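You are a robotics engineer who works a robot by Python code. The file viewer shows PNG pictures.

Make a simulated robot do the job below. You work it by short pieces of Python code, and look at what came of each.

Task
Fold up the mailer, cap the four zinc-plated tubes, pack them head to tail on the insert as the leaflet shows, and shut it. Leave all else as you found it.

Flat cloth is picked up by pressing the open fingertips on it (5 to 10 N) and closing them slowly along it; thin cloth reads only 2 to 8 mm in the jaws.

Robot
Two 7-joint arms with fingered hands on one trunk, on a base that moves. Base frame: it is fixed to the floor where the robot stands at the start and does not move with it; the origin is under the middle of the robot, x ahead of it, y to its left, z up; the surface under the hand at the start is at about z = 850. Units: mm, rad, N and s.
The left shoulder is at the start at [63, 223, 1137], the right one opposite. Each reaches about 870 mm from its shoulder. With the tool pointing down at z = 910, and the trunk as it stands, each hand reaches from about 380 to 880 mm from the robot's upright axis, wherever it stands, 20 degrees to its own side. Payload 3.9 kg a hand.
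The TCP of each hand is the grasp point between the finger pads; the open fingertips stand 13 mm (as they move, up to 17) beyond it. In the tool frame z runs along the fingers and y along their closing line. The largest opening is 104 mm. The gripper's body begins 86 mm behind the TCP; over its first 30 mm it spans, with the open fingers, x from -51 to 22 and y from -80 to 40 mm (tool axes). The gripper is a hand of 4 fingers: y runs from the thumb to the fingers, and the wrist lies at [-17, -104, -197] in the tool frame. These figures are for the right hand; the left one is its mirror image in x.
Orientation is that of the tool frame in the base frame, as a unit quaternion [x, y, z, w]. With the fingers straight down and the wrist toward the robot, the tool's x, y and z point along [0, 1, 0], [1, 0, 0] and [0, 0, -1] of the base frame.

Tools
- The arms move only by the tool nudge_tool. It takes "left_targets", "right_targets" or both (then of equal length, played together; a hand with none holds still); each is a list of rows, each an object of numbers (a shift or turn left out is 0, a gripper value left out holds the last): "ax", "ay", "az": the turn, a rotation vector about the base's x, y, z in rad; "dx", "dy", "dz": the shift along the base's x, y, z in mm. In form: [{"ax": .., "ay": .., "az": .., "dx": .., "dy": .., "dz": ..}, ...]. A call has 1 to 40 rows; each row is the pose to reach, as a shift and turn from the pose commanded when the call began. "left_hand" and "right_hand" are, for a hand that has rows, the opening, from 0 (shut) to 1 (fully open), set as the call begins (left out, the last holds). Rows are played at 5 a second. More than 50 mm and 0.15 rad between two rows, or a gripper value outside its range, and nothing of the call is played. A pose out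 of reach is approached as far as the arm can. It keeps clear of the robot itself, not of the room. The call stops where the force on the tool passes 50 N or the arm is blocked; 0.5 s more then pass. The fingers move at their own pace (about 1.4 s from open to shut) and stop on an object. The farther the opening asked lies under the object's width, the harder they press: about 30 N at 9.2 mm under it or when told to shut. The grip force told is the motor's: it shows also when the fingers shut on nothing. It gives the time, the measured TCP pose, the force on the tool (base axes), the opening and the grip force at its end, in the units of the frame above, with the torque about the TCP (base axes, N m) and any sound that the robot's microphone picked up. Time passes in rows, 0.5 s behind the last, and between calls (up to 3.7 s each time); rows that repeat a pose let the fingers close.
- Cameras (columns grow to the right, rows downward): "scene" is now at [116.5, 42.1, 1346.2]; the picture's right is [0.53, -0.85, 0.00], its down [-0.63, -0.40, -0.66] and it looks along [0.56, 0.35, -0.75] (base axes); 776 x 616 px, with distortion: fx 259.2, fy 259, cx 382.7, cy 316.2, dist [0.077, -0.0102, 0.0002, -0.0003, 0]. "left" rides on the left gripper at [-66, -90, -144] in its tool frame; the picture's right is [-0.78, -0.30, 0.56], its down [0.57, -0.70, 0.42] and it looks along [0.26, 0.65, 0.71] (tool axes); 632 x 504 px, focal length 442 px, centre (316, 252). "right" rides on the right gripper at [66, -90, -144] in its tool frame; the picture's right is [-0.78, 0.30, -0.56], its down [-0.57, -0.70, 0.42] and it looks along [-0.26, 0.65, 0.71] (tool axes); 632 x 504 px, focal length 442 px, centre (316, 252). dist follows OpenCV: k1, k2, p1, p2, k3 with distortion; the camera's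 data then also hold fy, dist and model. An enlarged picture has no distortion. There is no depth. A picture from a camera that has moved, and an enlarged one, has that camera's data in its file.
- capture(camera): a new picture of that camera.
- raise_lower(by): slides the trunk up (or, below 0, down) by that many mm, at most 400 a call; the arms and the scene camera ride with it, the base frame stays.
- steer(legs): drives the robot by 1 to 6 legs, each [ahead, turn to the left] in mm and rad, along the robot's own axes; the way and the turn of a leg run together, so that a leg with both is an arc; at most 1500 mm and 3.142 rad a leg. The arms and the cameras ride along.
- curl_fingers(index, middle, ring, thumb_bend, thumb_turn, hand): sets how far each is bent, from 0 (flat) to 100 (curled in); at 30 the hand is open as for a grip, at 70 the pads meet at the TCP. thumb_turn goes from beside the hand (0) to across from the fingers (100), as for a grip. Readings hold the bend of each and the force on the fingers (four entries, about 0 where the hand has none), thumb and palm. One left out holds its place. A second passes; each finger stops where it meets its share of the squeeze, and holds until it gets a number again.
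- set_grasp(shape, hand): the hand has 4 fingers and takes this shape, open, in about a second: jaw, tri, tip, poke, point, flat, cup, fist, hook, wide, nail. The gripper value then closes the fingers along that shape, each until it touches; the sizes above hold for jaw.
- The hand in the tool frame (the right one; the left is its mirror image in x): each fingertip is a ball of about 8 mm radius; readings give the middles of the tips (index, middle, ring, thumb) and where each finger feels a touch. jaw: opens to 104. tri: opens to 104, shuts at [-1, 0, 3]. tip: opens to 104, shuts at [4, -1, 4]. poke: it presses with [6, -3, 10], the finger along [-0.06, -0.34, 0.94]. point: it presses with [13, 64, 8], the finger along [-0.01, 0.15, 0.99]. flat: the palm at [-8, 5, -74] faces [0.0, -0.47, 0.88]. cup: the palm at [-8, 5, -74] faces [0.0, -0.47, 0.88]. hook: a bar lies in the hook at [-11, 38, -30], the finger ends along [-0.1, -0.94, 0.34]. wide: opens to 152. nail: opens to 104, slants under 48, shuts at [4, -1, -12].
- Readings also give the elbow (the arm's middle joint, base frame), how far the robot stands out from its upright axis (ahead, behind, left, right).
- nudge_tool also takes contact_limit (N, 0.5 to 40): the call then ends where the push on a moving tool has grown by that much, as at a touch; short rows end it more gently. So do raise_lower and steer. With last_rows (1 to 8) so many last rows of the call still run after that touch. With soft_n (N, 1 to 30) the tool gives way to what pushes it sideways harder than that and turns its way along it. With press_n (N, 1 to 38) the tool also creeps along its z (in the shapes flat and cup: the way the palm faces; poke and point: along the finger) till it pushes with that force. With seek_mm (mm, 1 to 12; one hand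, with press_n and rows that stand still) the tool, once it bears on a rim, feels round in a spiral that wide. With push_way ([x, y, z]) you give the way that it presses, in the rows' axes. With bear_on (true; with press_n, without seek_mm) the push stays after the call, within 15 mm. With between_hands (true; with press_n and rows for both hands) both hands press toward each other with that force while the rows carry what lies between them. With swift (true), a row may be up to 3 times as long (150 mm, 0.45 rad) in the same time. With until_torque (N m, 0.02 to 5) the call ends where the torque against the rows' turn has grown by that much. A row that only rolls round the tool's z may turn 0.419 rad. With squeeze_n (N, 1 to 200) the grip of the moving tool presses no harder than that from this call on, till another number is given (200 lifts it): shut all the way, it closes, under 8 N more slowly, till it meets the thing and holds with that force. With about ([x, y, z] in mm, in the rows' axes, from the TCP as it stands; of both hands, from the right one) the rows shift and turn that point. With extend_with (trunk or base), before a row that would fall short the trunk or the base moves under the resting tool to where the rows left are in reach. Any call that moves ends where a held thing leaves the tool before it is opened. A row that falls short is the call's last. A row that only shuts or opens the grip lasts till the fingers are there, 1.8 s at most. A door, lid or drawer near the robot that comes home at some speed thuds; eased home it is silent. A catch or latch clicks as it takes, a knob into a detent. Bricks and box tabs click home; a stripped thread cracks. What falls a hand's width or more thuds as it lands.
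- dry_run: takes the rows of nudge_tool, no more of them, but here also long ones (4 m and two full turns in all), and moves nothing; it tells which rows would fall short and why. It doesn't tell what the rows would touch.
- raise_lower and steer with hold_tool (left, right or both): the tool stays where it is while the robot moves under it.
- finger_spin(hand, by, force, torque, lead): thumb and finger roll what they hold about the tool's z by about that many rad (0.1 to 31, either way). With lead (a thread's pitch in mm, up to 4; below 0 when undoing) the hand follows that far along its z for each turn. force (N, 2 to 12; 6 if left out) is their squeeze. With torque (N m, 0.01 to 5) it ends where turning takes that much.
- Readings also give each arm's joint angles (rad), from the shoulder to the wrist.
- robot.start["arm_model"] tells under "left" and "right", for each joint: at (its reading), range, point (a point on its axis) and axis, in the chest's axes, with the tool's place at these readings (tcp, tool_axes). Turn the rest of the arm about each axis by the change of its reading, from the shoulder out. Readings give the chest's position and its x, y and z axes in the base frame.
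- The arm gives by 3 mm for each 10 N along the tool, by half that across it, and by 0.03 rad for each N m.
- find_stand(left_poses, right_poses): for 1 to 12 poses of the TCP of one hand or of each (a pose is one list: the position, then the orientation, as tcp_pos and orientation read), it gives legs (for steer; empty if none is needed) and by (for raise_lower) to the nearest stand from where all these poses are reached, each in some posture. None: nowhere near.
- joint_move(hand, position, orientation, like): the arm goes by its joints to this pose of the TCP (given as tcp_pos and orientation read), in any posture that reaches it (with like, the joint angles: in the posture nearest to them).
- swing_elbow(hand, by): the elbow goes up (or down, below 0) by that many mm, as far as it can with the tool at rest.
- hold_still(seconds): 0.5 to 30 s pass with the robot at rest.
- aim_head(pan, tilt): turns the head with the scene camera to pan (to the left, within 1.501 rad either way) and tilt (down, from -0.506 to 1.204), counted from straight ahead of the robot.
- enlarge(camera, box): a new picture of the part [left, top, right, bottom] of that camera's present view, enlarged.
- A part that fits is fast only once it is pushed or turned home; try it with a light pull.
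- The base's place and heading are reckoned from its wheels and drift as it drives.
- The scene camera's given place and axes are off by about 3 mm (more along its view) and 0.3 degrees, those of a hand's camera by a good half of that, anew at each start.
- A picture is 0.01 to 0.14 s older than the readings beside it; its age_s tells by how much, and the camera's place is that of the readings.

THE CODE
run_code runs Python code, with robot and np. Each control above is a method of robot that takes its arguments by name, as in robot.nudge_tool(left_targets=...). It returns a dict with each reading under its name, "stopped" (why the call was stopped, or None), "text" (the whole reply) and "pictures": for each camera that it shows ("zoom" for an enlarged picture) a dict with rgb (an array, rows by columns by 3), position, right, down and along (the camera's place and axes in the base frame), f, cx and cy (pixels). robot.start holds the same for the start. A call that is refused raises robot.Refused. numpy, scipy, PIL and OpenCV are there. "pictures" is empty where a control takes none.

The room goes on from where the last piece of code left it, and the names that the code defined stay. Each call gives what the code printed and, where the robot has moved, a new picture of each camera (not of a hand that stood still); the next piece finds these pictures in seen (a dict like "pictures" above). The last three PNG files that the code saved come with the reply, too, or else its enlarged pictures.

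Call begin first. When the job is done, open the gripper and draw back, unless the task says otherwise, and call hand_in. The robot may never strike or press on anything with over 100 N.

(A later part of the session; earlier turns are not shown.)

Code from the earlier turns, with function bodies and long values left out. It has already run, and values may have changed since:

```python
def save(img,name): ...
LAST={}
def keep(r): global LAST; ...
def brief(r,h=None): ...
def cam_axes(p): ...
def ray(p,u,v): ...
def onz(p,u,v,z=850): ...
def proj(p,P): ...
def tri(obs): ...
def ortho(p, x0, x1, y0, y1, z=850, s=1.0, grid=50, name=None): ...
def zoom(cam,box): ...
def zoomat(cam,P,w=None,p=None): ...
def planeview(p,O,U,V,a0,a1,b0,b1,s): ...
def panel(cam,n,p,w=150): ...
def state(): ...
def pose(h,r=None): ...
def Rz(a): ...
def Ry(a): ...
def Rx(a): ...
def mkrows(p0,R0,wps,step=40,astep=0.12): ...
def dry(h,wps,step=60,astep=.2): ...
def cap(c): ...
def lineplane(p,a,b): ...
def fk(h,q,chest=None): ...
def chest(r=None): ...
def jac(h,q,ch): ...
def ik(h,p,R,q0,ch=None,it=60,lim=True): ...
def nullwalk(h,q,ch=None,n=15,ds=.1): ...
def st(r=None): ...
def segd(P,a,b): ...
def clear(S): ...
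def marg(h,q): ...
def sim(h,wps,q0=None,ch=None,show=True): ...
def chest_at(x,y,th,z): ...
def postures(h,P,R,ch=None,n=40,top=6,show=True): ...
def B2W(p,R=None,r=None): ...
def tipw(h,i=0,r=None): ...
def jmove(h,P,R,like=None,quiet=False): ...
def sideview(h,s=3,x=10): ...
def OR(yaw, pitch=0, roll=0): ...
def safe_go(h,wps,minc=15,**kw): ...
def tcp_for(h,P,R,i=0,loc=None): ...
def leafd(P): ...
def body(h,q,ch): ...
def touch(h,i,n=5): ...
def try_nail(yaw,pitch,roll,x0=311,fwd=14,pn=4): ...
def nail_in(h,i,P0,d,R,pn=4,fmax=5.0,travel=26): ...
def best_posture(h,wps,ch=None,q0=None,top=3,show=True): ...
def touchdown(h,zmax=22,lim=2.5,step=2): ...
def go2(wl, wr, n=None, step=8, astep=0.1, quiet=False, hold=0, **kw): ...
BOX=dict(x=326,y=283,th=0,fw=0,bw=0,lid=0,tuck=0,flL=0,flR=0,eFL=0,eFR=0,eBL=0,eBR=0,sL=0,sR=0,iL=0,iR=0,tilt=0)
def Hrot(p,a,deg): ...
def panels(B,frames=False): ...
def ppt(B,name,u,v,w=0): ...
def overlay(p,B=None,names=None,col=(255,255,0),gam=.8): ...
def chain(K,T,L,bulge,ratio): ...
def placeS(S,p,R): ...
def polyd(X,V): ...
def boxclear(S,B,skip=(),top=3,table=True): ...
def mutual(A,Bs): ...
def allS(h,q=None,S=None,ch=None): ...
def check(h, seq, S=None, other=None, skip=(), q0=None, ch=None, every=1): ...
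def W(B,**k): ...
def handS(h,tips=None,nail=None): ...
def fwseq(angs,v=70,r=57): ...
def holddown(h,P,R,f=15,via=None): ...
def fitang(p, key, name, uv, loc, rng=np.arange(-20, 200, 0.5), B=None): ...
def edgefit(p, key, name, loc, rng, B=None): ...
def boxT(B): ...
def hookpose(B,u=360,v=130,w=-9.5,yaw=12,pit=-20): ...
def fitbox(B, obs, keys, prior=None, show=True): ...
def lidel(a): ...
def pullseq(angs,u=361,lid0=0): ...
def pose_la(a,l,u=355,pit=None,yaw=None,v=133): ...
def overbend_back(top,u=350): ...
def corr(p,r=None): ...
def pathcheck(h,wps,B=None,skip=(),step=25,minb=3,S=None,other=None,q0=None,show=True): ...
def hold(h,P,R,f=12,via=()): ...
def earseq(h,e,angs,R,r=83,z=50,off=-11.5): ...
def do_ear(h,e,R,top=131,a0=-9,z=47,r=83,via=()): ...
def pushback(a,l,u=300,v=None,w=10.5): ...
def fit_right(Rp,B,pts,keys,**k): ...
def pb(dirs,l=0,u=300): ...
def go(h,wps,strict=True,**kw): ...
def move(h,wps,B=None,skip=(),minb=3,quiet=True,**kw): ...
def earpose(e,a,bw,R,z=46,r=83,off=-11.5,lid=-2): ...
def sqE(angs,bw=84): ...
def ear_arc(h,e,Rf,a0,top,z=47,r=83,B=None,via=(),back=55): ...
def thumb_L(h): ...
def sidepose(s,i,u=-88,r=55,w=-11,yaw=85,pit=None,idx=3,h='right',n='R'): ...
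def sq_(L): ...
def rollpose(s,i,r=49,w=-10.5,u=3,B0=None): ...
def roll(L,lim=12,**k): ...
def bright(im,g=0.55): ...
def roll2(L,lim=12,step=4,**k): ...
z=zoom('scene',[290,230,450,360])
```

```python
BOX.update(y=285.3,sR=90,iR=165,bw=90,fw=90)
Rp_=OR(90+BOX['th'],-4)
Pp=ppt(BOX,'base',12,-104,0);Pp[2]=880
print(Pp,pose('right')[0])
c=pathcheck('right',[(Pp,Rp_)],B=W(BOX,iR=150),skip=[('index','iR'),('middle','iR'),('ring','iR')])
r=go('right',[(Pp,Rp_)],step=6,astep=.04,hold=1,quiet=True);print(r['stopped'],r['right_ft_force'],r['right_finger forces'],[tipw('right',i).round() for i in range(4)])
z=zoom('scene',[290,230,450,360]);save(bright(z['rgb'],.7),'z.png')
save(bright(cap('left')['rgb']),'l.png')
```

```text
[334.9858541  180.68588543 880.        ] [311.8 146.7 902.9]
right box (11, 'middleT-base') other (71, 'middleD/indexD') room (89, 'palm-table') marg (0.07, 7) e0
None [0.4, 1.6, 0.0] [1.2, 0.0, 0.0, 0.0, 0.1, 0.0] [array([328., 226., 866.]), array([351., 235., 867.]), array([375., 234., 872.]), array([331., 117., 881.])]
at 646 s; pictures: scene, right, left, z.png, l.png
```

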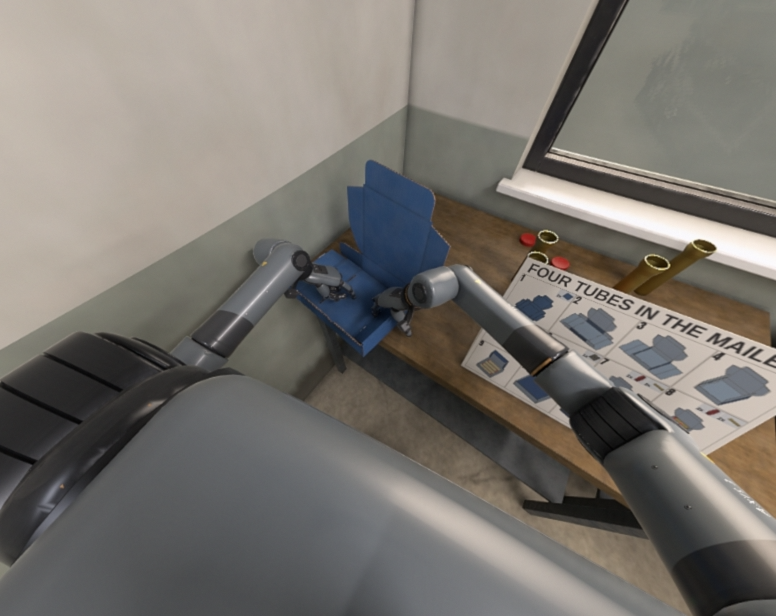

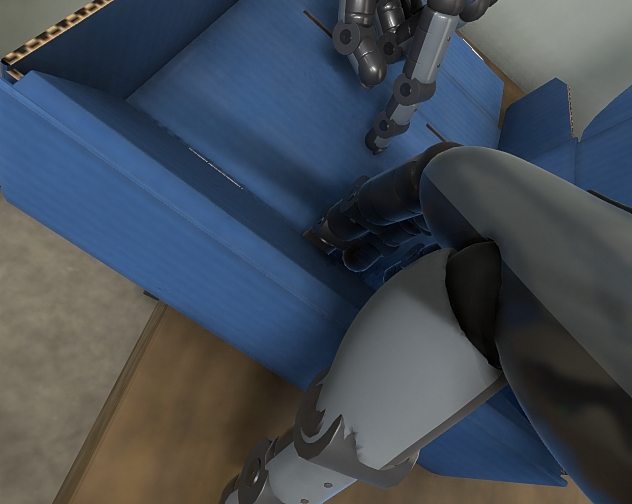

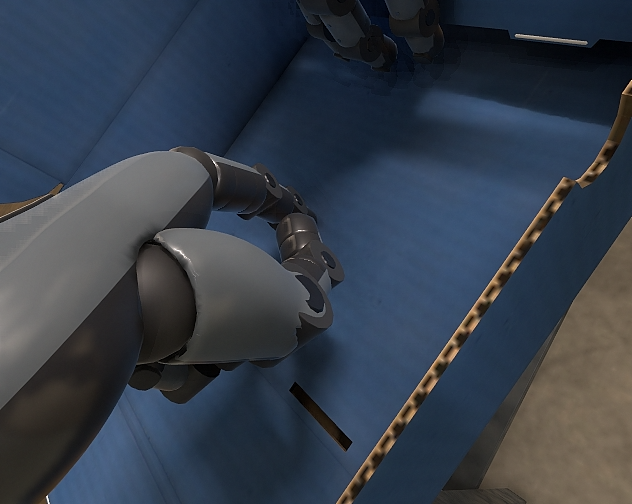

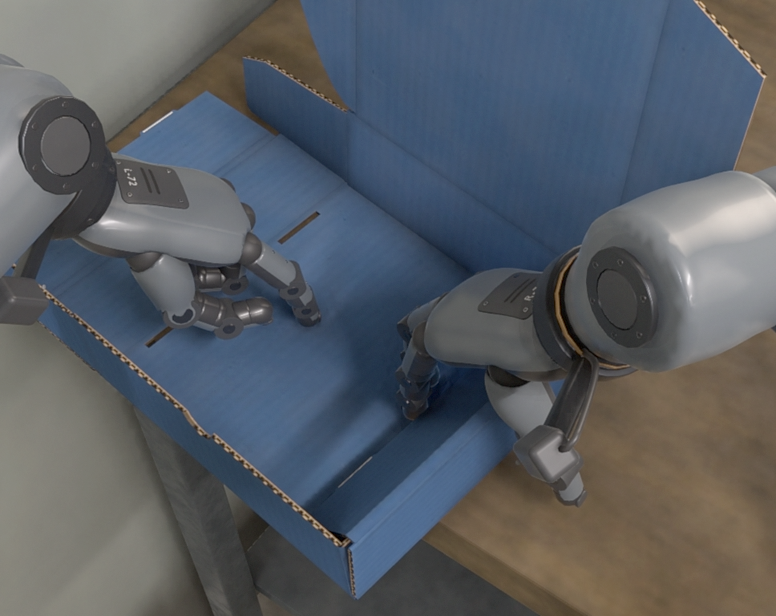

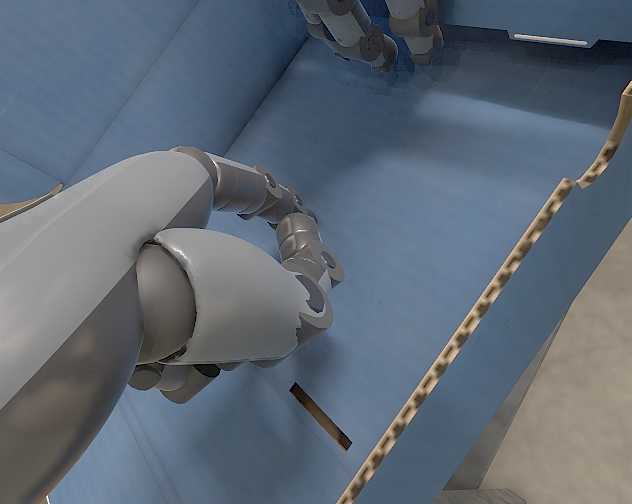

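```python
print('\n'.join(l for l in LAST['text'].split('\n') if l.startswith('right')))
r=keep(robot.hold_still(seconds=0.5));print('\n'.join(l for l in LAST['text'].split('\n') if l.startswith('right')))
save(bright(zoom('right',[240,160,420,310])['rgb'],.5),'z.png')
save(bright(zoom('left',[280,0,632,140])['rgb'],.5),'l.png')
```

```text
right_tcp_pos: [335.7, 176.7, 876.5]
right_orientation: [0.036, 0.998, -0.045, -0.002]
right_ft_force: [0.4, 1.6, 0.0]
right_torque: [0.03, -0.03, 0.02]
right_opening: 93.7
right_grasp_force: 0.0
right_shape: jaw
right_bend: [37.0, 30.0, 30.0, 36.0, 98.0]
right_finger forces: [1.2, 0.0, 0.0, 0.0, 0.1, 0.0]
right_fingertips: [[11.6, 49.3, 5.8], [-10.8, 60.2, 4.0], [-34.8, 59.9, -0.6], [0.3, -60.1, 1.2]]
right_touch: [[10.6, 41.9, 1.9], -, -, -]
right_joint angles: [0.833, 0.222, -1.018, 1.227, -2.145, 0.972, 2.805]
right_elbow: [268.6, -240.5, 1113.5]
right joints allow a turn about the tool's z of: [0.175, -1.047]
right_tcp_pos: [335.5, 176.8, 876.4]
right_orientation: [0.036, 0.998, -0.045, -0.002]
right_ft_force: [0.8, 0.9, 0.1]
right_mean force: [-0.01, 1.19, -0.15]
right_torque: [0.0, -0.02, 0.03]
right_opening: 95.6
right_grasp_force: 0.1
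right_shape: jaw
right_bend: [31.0, 30.0, 30.0, 36.0, 98.0]
right_finger forces: [1.1, 0.1, 0.0, 0.0, 0.0, 0.1]
right_fingertips: [[12.3, 57.3, 2.5], [-10.8, 60.2, 4.0], [-34.8, 59.9, -0.6], [0.3, -60.1, 1.2]]
right_touch: [[12.0, 45.8, -5.5], -, -, -]
right_joint angles: [0.833, 0.22, -1.018, 1.227, -2.145, 0.972, 2.803]
right_elbow: [268.6, -240.5, 1113.5]
at 651 s; pictures: scene, right, left, z.png, l.png
```

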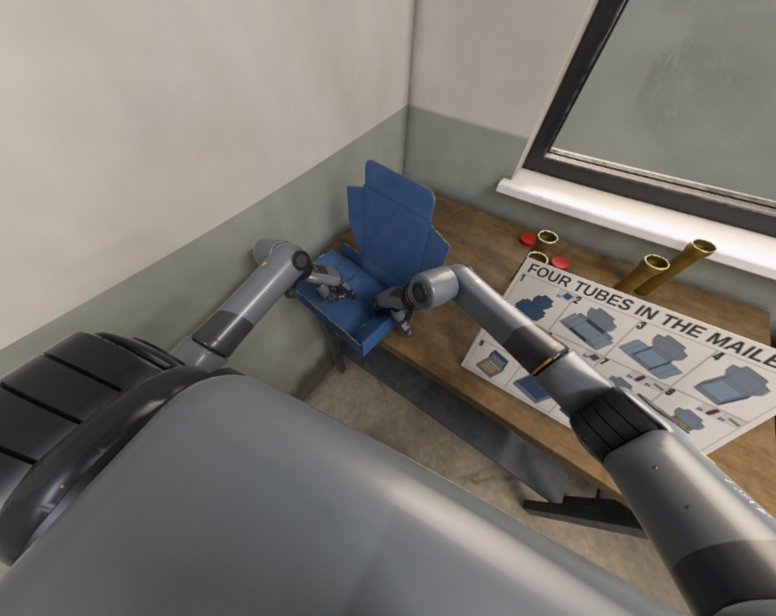

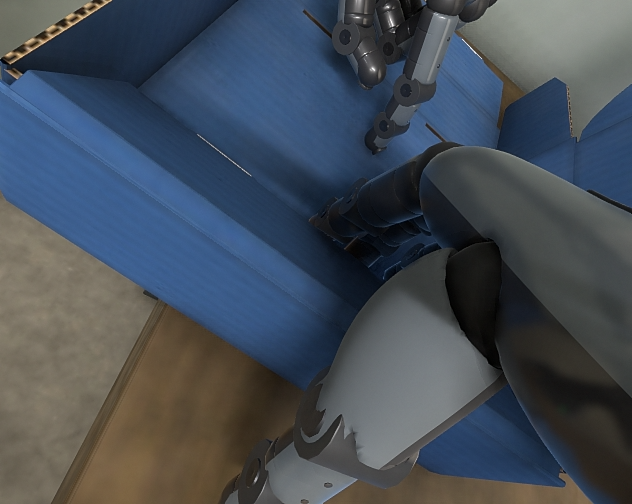

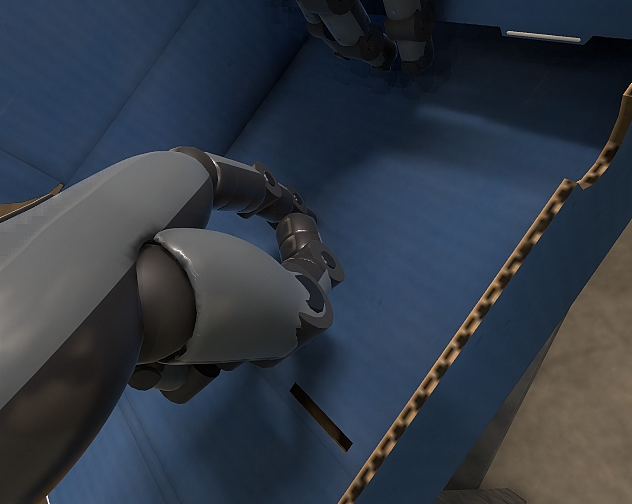

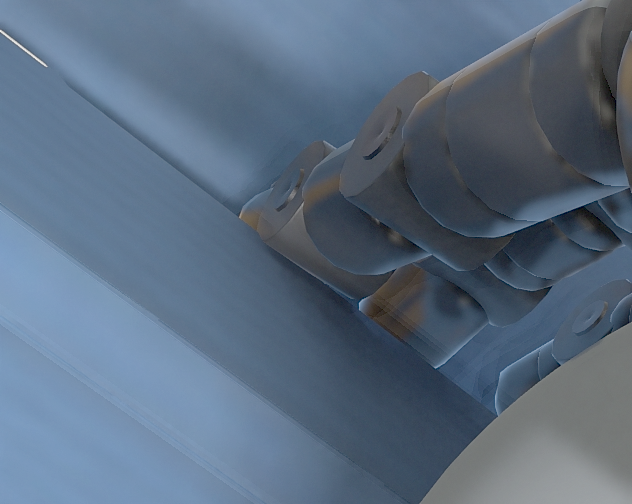

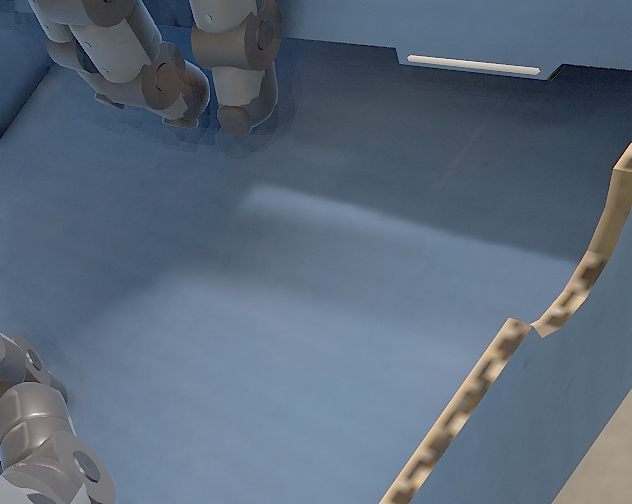

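```python
def rep(r,h='right'):
    print(r['stopped'],r[h+'_tcp_pos'],'F',r[h+'_ft_force'],'op',r[h+'_opening'],r[h+'_grasp_force'],r[h+'_finger forces'],[(k,r[k]) for k in r if 'sound' in k or 'heard' in k])
r=go('right',[(Pp+[0,-1,9],Rp_)],step=5,hold=1,quiet=True);rep(r)
r=go('right',[(None,None)],hand=0.75,hold=4,quiet=True,squeeze_n=20);rep(r)
r=go('right',[(Pp+[0,0,4],Rp_)],hand=0.5,step=2,hold=3,quiet=True);rep(r)
print(r['right_touch'],r['right_fingertips'])
save(bright(zoom('left',[280,0,632,140])['rgb'],.5),'l.png')
```

```text
None [334.4, 180.8, 889.9] F [0.1, 0.5, -0.2] op 96.2 0.0 [0.6, 0.0, 0.0, 0.0, 0.0, 0.0] []
None [333.2, 183.3, 889.7] F [2.1, 11.9, -2.0] op 77.3 0.1 [3.5, 0.1, 8.5, 0.1, 0.0, 0.0] []
stopped in row 7 (right hand): the held thing left the tool; the commanded pose is now the measured one [334.6, 182.3, 883.6] F [1.0, 10.4, -0.3] op 52.1 10.2 [8.8, 3.5, 1.1, 0.0, 3.8, 0.0] []
[[11.5, 38.5, -7.4], [-10.6, 36.9, -4.7], [-34.0, 40.6, -5.6], [0.8, -20.4, 1.0]] [[9.9, 40.2, 4.2], [-11.4, 36.7, 3.6], [-33.3, 45.1, 0.3], [0.5, -27.5, 0.8]]
at 660 s; pictures: scene, right, left, l.png
```

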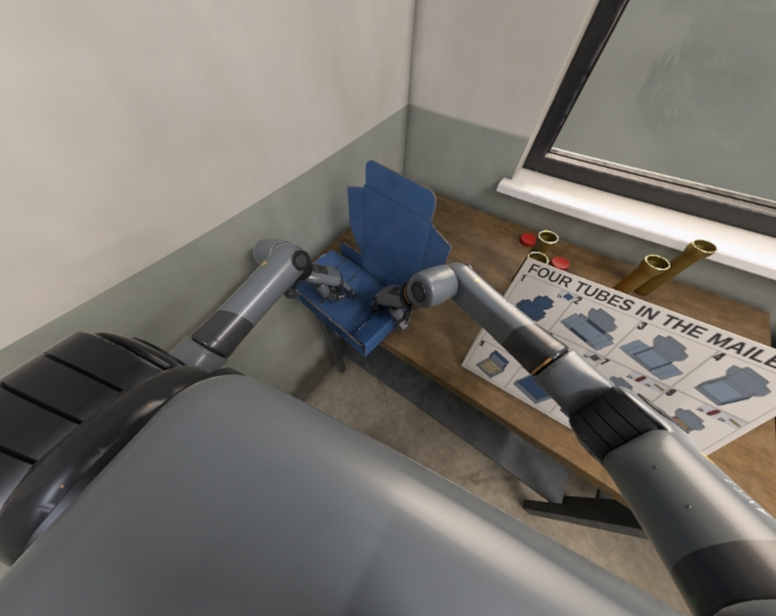

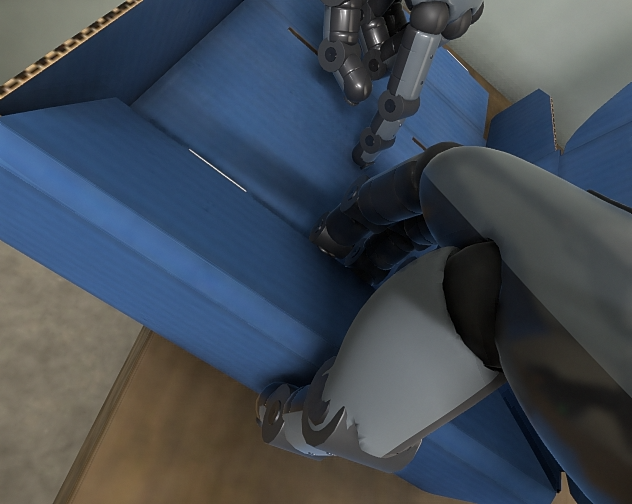

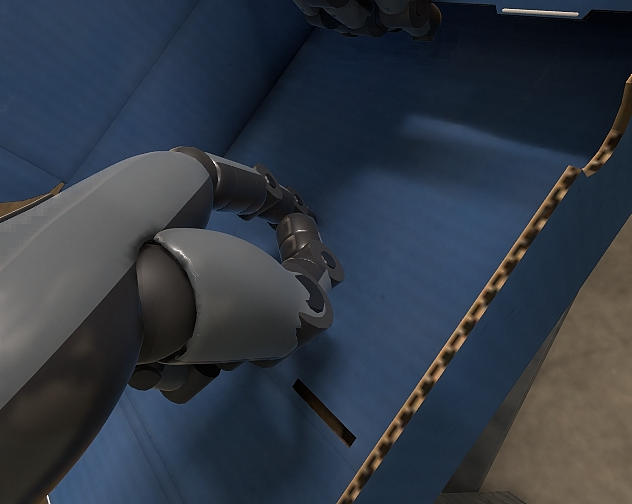

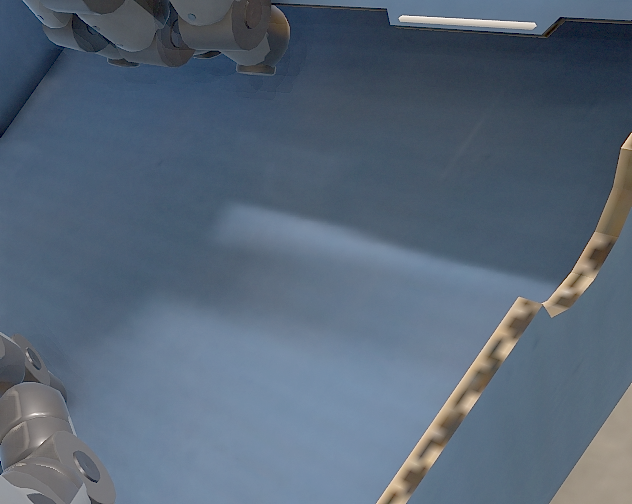

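```python
r=go('right',[(None,None)],hand=1.0,hold=5,quiet=True);rep(r)
r=go('right',[(pose('right')[0]+[0,4,20],None),(pose('right')[0]+[0,-5,60],None)],step=10,quiet=True);rep(r)
Z=zoom('scene',[290,230,450,360]);Zc=corr(Z)
BOX.update(y=278,iR=125)
save(bright(overlay(Zc,BOX),.8),'z.png')
pr=cap('right');save(bright(overlay(pr,BOX),.8),'r.png')
pl=cap('left');save(bright(overlay(pl,BOX),.7),'l.png')
print(LAST['left_ft_force'],LAST.get('left_still pressing with'),tipw('left'))
```

```text
None [334.1, 182.7, 883.6] F [0.4, 0.3, 0.3] op 103.4 0.1 [1.1, 0.1, 0.0, 0.0, 0.0, 0.1] []
None [334.0, 174.8, 944.9] F [0.2, -0.2, -0.3] op 101.1 0.0 [0.0, 0.0, 0.0, 0.0, 0.0, 0.1] []
[0.1, -5.5, 17.5] 18 [345.26304153 327.66343658 857.83789133]
at 666 s; pictures: scene, right, left, z.png, r.png, l.png
```

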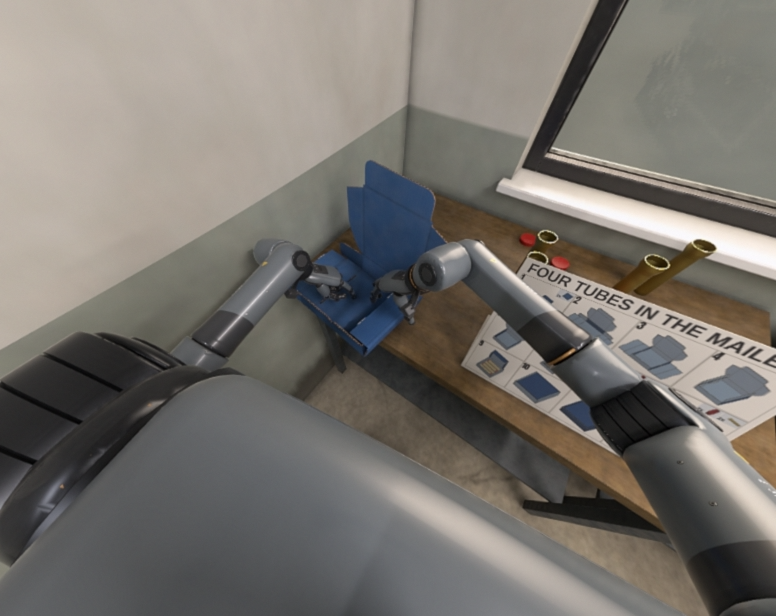

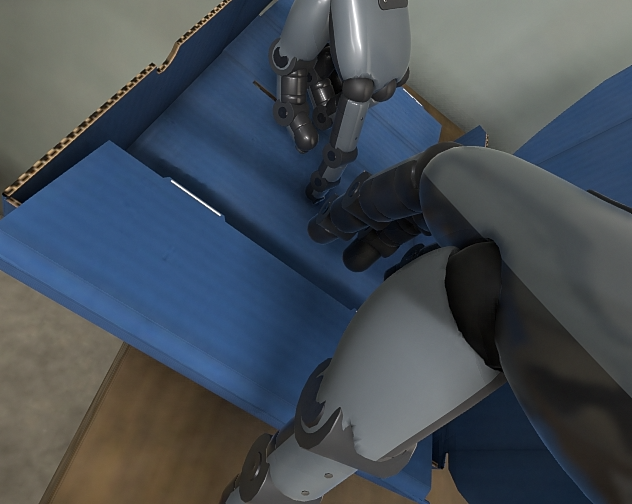

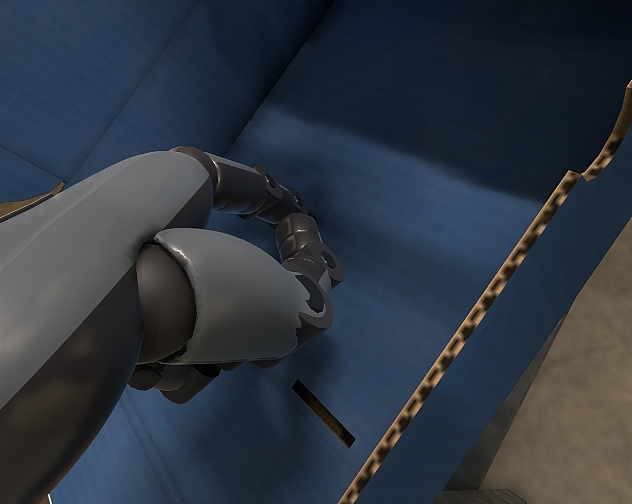

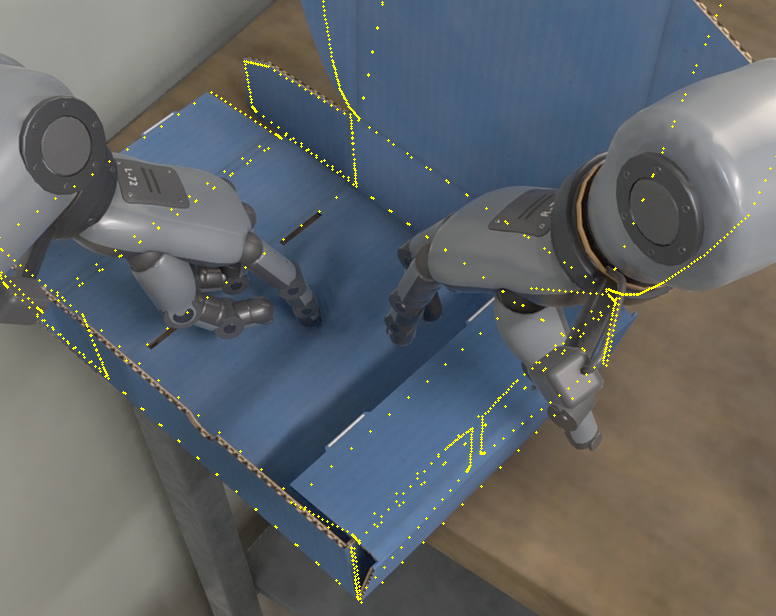

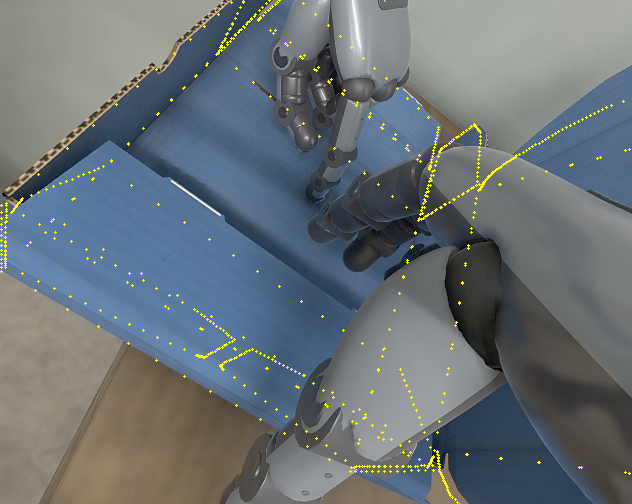

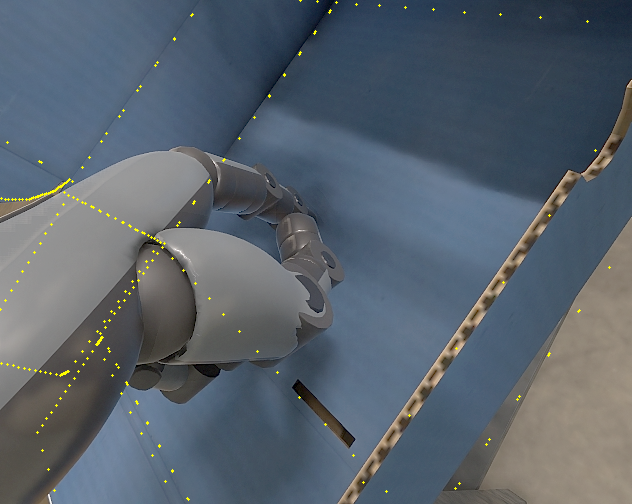

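```python
obs=[(Zc,'iR',(-103,-253.5),(291,486)),(Zc,'sR',(-110,-181.5),(378,567)),(Zc,'base',(-110,-112.5),(360,601)),(Zc,'iL',(103,253.5),(211,93)),
(Zc,'base',(40,107),(282,243)),(Zc,'base',(76,107),(321,213)),(pr,'iR',(-103,-253.5),(109,141)),(pl,'base',(-76,107),(351,443)),(pl,'base',(-40,107),(296,383)),(pr,'base',(-76,107),(254,81))]
B6=fitbox(W(BOX,sR=75,iR=115),obs,['x','y','th','sR','iR'])
save(bright(overlay(Zc,B6),.8),'z.png');save(bright(overlay(pr,B6),.8),'r.png')
```

```text
{'x': 332.7, 'y': 280.2, 'th': -4.9, 'sR': 74.5, 'iR': 112.8} res [ 0.9 -1.7 -0.8  0.3 -0.9 -1.2  0.8 -1.7  1.6 -0.6  1.4 -0.4 -0.   0.4
  1.3  1.6  0.6  1.1  0.4  4.7]
at 666 s; pictures: z.png, r.png
```

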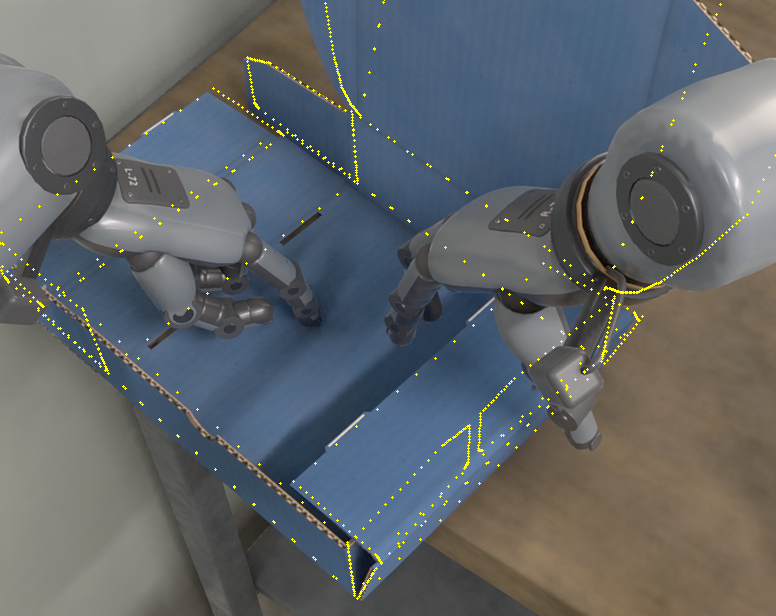

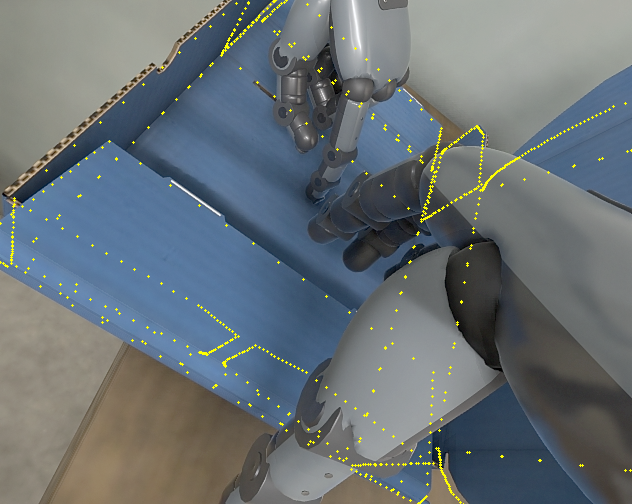

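```python
BOX.update(B6)
r=go('right',[(None,None)],hand=0.45,hold=6,quiet=True);rep(r);print(r['right_fingertips'])
def rollp(s,i,pit,r=46,w=-10.5,u=6,n='R',h='right',yaw=None,roll=0):
    sv=1 if n=='L' else -1
    B=W(BOX,**{'s'+n:s,'i'+n:i});R=OR((-90*sv+B['th']) if yaw is None else yaw,pit,roll)
    return tcp_for(h,ppt(B,'i'+n,u,sv*(187.5+r),w),R,1),R,B
plan=[(74.5,113,10),(80,116,8),(86,122,6),(89,132,4),(90,142,2),(90,150,0),(90,157,-1)]
sq=[rollp(*a) for a in plan]
check('right',sq,skip=[('indexT','iR'),('middleT','iR'),('ringT','iR')]);
for s in sq:print([ (s[0]+s[1].apply(t)).round() for t in LAST['right_fingertips']])
```

```text
None [333.7, 175.2, 945.0] F [-0.3, 0.3, 0.1] op 46.5 0.0 [0.0, 0.0, 0.0, 0.0, 0.1, 0.0] []
[[9.6, 31.6, 3.5], [-11.0, 30.5, 4.1], [-32.0, 31.1, -0.2], [0.0, -31.5, 2.9]]
0 [318 170 925] e0 (113, 'wrist-leaf') (0.13, 7) [(1, 'thumbT-sR'), (1, 'thumbT-tR'), (6, 'thumbT-iR')] (109, 'middleD/indexP')
1 [319 177 920] e0 (116, 'wrist-leaf') (0.18, 7) [(2, 'thumbT-sR'), (3, 'thumbT-tR'), (9, 'thumbT-iR')] (100, 'middleD/indexP')
2 [319 183 912] e0 (118, 'palm-table') (0.17, 7) [(3, 'thumbT-sR'), (9, 'thumb3-tR'), (14, 'thumb3-iR')] (91, 'middleD/indexP')
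3 [319 184 902] e0 (109, 'palm-table') (0.17, 7) [(6, 'thumbT-sR'), (15, 'thumbD-tR'), (16, 'indexD-iR')] (89, 'middle2/indexP')
4 [319 180 895] e0 (103, 'palm-table') (0.16, 7) [(11, 'thumbT-sR'), (16, 'indexD-iR'), (20, 'middleT-eBR')] (88, 'middleP/indexP')
5 [319 176 891] e0 (99, 'palm-table') (0.15, 7) [(15, 'indexD-iR'), (15, 'thumbT-sR'), (16, 'middleT-eBR')] (90, 'middleP/indexP')
6 [318 172 888] e0 (96, 'palm-table') (0.14, 7) [(12, 'middleT-eBR'), (14, 'indexD-iR'), (14, 'indexT-eFR')] (93, 'middleP/indexP')
[array([311., 203., 927.]), array([332., 200., 926.]), array([353., 198., 931.]), array([316., 140., 917.])]
[array([312., 210., 921.]), array([332., 207., 920.]), array([353., 205., 925.]), array([316., 147., 913.])]
[array([313., 216., 911.]), array([333., 213., 911.]), array([354., 212., 915.]), array([317., 153., 905.])]
[array([313., 216., 901.]), array([333., 213., 900.]), array([354., 212., 905.]), array([317., 153., 897.])]
[array([312., 213., 893.]), array([333., 210., 892.]), array([354., 208., 896.]), array([316., 149., 891.])]
[array([312., 208., 888.]), array([332., 205., 887.]), array([353., 204., 891.]), array([316., 145., 888.])]
[array([312., 204., 884.]), array([332., 201., 883.]), array([353., 200., 887.]), array([316., 140., 885.])]
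at 669 s; pictures: scene, right, left
```

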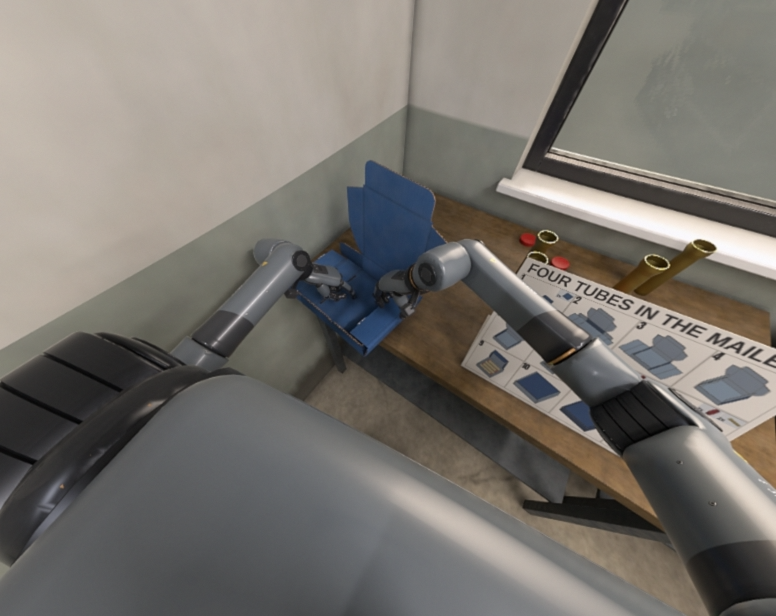

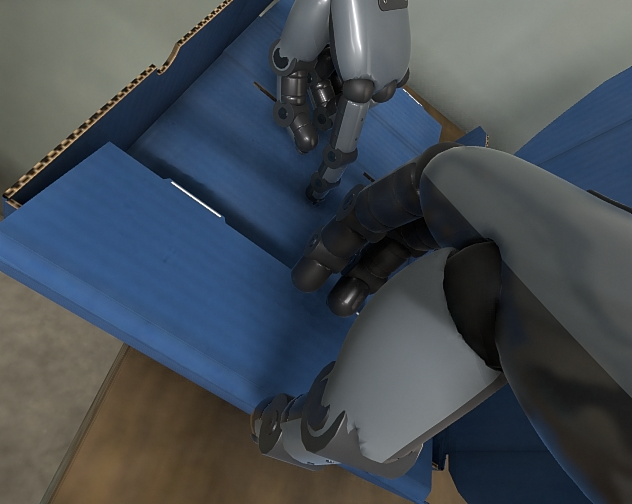

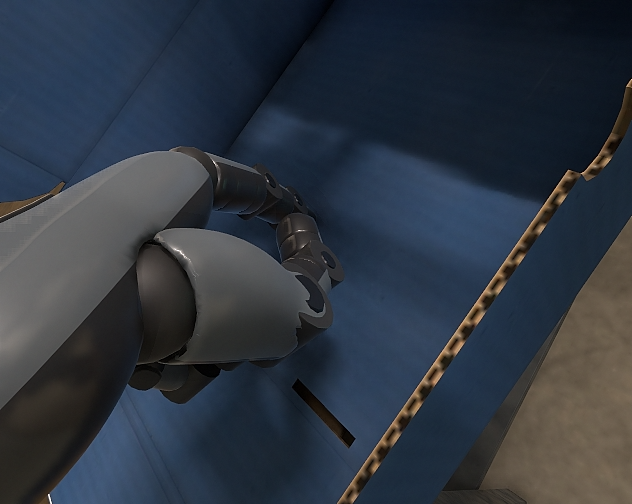

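```python
r=go('right',[(None,None)],hand=0.52,hold=3,quiet=True,squeeze_n=200);rep(r)
sq=[rollp(*a) for a in plan]
r=go('right',[(sq[0][0]+[0,0,10],sq[0][1])],step=8,quiet=True);rep(r)
r=go('right',[s[:2] for s in sq[:4]],step=5,hold=1,quiet=True,contact_limit=8);rep(r)
if not r['stopped']:
    r=go('right',[s[:2] for s in sq[4:]],step=4,hold=1,quiet=True,contact_limit=8);rep(r)
print([tipw('right',i).round() for i in range(4)])
Z=zoom('scene',[290,230,450,360]);Zc=corr(Z)
save(bright(overlay(Zc,sq[-1][2]),.8),'z.png')
save(bright(zoom('left',[280,0,632,140])['rgb'],.5),'l.png')
```

```text
None [333.7, 175.2, 945.0] F [0.4, -0.2, -0.8] op 53.1 0.1 [0.1, 0.0, 0.0, 0.0, 0.1, 0.0] []
None [319.8, 166.3, 933.8] F [0.3, -0.3, 0.1] op 53.5 0.2 [0.1, 0.0, 0.0, 0.0, 0.0, 0.1] []
stopped in row 9 (right hand): the force on the tool changed by as much as was asked; the commanded pose now lies on the row's line, as far along as the tool got [318.0, 180.5, 918.6] F [-1.4, -1.1, 3.5] op 53.6 0.0 [0.0, 2.8, 0.0, 0.1, 0.1, 0.0] []
[array([312., 217., 919.]), array([333., 215., 917.]), array([354., 211., 923.]), array([314., 145., 911.])]
at 674 s; pictures: scene, right, z.png, l.png
```

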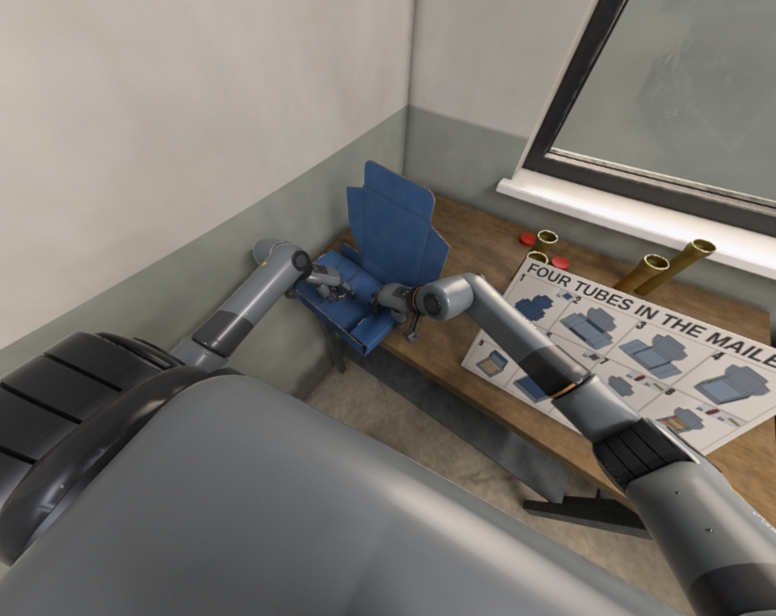

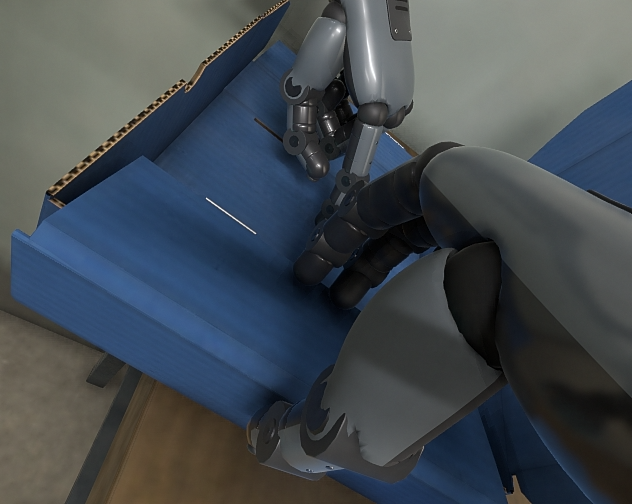

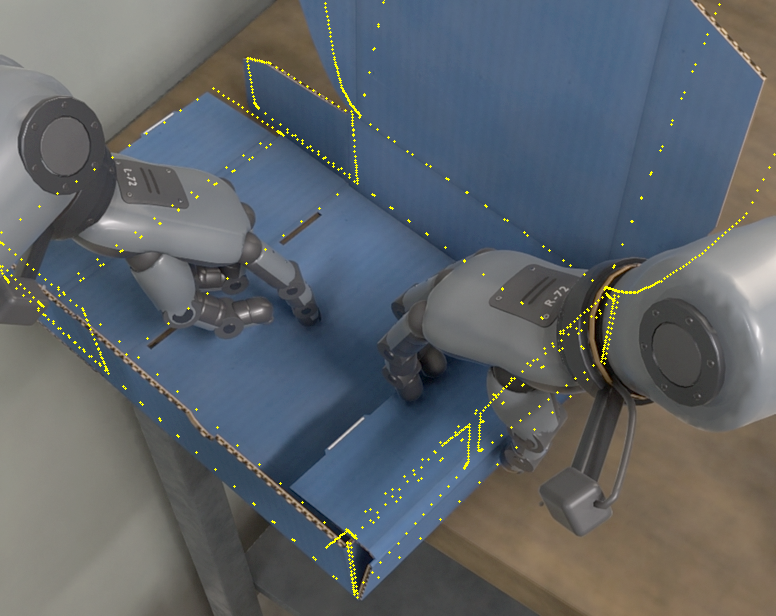

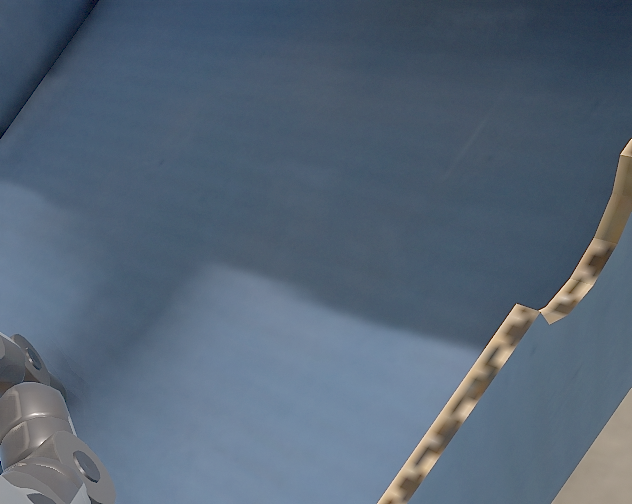

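```python
Rq=OR(90+BOX['th'],6)
def boxuv(P,B=None):
    B=B or BOX;M=boxT(B);return (np.linalg.inv(M)@np.r_[P,1.])[:3]
p0=pose('right')[0]
r=go('right',[(p0+[0.5,6,2],None)],hand=0.39,step=2,hold=3,quiet=True);rep(r)
print([boxuv(tipw('right',i)).round() for i in range(4)])
Z=zoom('scene',[290,230,450,360]);Zc=corr(Z)
save(bright(overlay(Zc,W(BOX,sR=90,iR=103)),.8),'z.png')
```

```text
stopped in row 7 (right hand): the held thing left the tool; the commanded pose is now the measured one [319.4, 187.7, 917.7] F [1.1, -0.2, -0.4] op 40.0 0.0 [0.0, 0.0, 0.0, 0.0, 0.0, 0.0] []
[array([-14., -66.,  67.]), array([  6., -64.,  66.]), array([ 27., -65.,  69.]), array([  -6., -123.,   60.])]
at 676 s; pictures: scene, right, left, z.png
```

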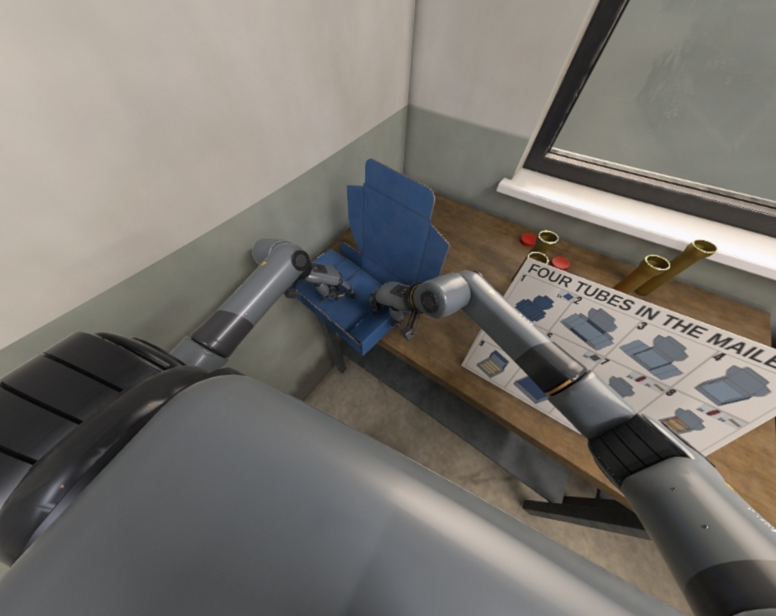

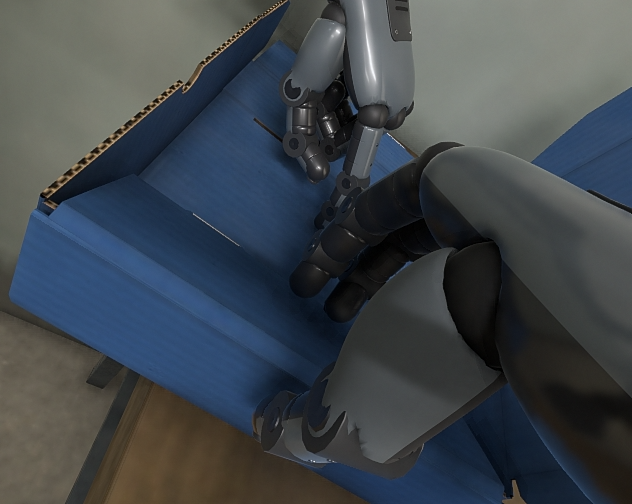

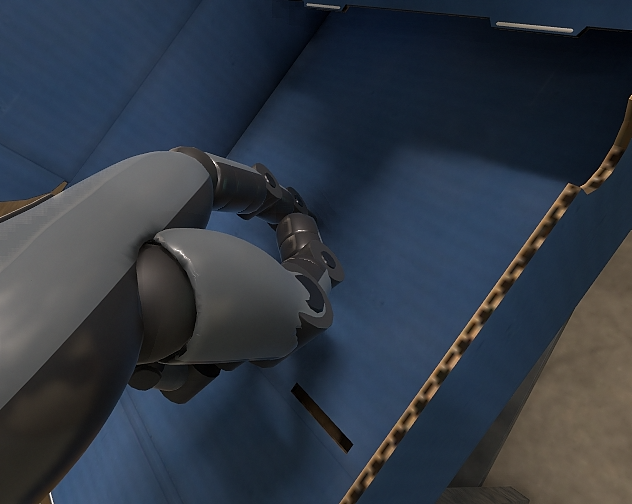

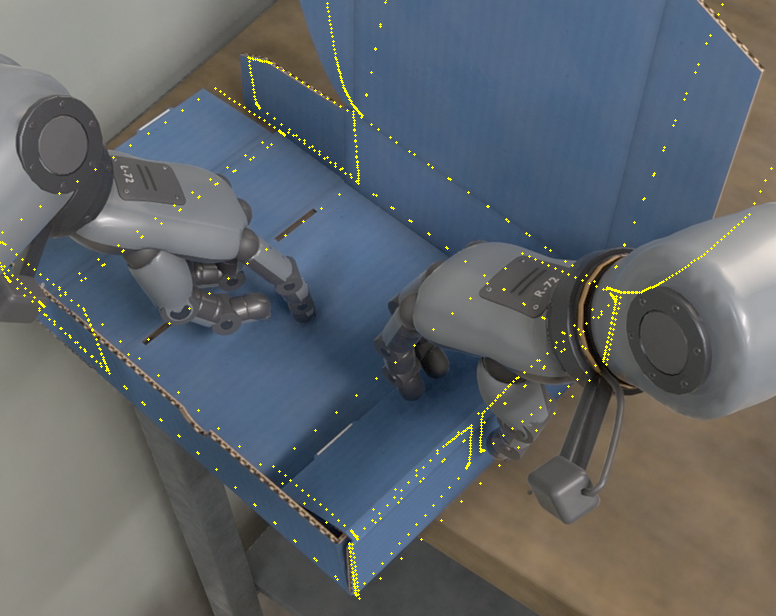

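```python
pr=cap('right');pl=cap('left')
obs=[(Zc,'sR',(-110,-181.5),(347,541)),(Zc,'base',(-110,-112.5),(353,595)),(Zc,'iL',(103,253.5),(203,88)),
(Zc,'base',(40,107),(276,238)),(Zc,'base',(76,107),(315,210)),(pr,'iR',(-103,-253.5),(134,175)),(pl,'base',(-76,107),(349,448)),(pl,'base',(-40,107),(295,386))]
B6=fitbox(W(BOX,sR=90,iR=125),obs,['x','y','th','sR','iR']);BOX.update(B6)
plan=[(90,122,5),(90,132,4),(90,142,2),(90,150,0),(90,158,-1)]
sq=[rollp(*a,r=45) for a in plan]
for s in sq:print([ boxuv(s[0]+s[1].apply(t)).round() for t in LAST['right_fingertips']])
r=go('right',[s[:2] for s in sq],step=4,hold=2,quiet=True,contact_limit=9);rep(r)
print([boxuv(tipw('right',i)).round() for i in range(4)])
Z=zoom('scene',[290,230,450,360]);Zc=corr(Z)
save(bright(overlay(Zc,sq[-1][2]),.8),'z.png')
save(bright(zoom('left',[280,0,632,140])['rgb'],.5),'l.png')
```

```text
{'x': 332.7, 'y': 287.4, 'th': -5.1, 'sR': 85.6, 'iR': 124.0} res [ 0.2  0.6 -1.7 -1.5  2.  -1.7  1.5 -0.7  1.4 -1.1  0.9  0.6  1.1  0.6
  0.8  0.6]
[array([-14., -65.,  57.]), array([  6., -64.,  57.]), array([ 28., -64.,  60.]), array([  -5., -122.,   53.])]
[array([-14., -68.,  50.]), array([  6., -67.,  49.]), array([ 28., -67.,  52.]), array([  -5., -126.,   46.])]
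[array([-14., -72.,  42.]), array([  6., -71.,  42.]), array([ 28., -71.,  45.]), array([  -5., -130.,   41.])]
[array([-14., -76.,  37.]), array([  6., -75.,  37.]), array([ 27., -75.,  40.]), array([  -5., -134.,   38.])]
[array([-14., -81.,  33.]), array([  6., -80.,  32.]), array([ 28., -80.,  36.]), array([  -5., -139.,   34.])]
None [318.3, 179.1, 889.3] F [0.2, 1.0, 0.2] op 39.9 0.1 [1.0, 1.3, 0.0, 0.0, 0.0, 0.1] []
[array([-13., -82.,  35.]), array([  6., -80.,  34.]), array([ 28., -81.,  37.]), array([  -5., -138.,   36.])]
at 679 s; pictures: scene, right, z.png, l.png
```

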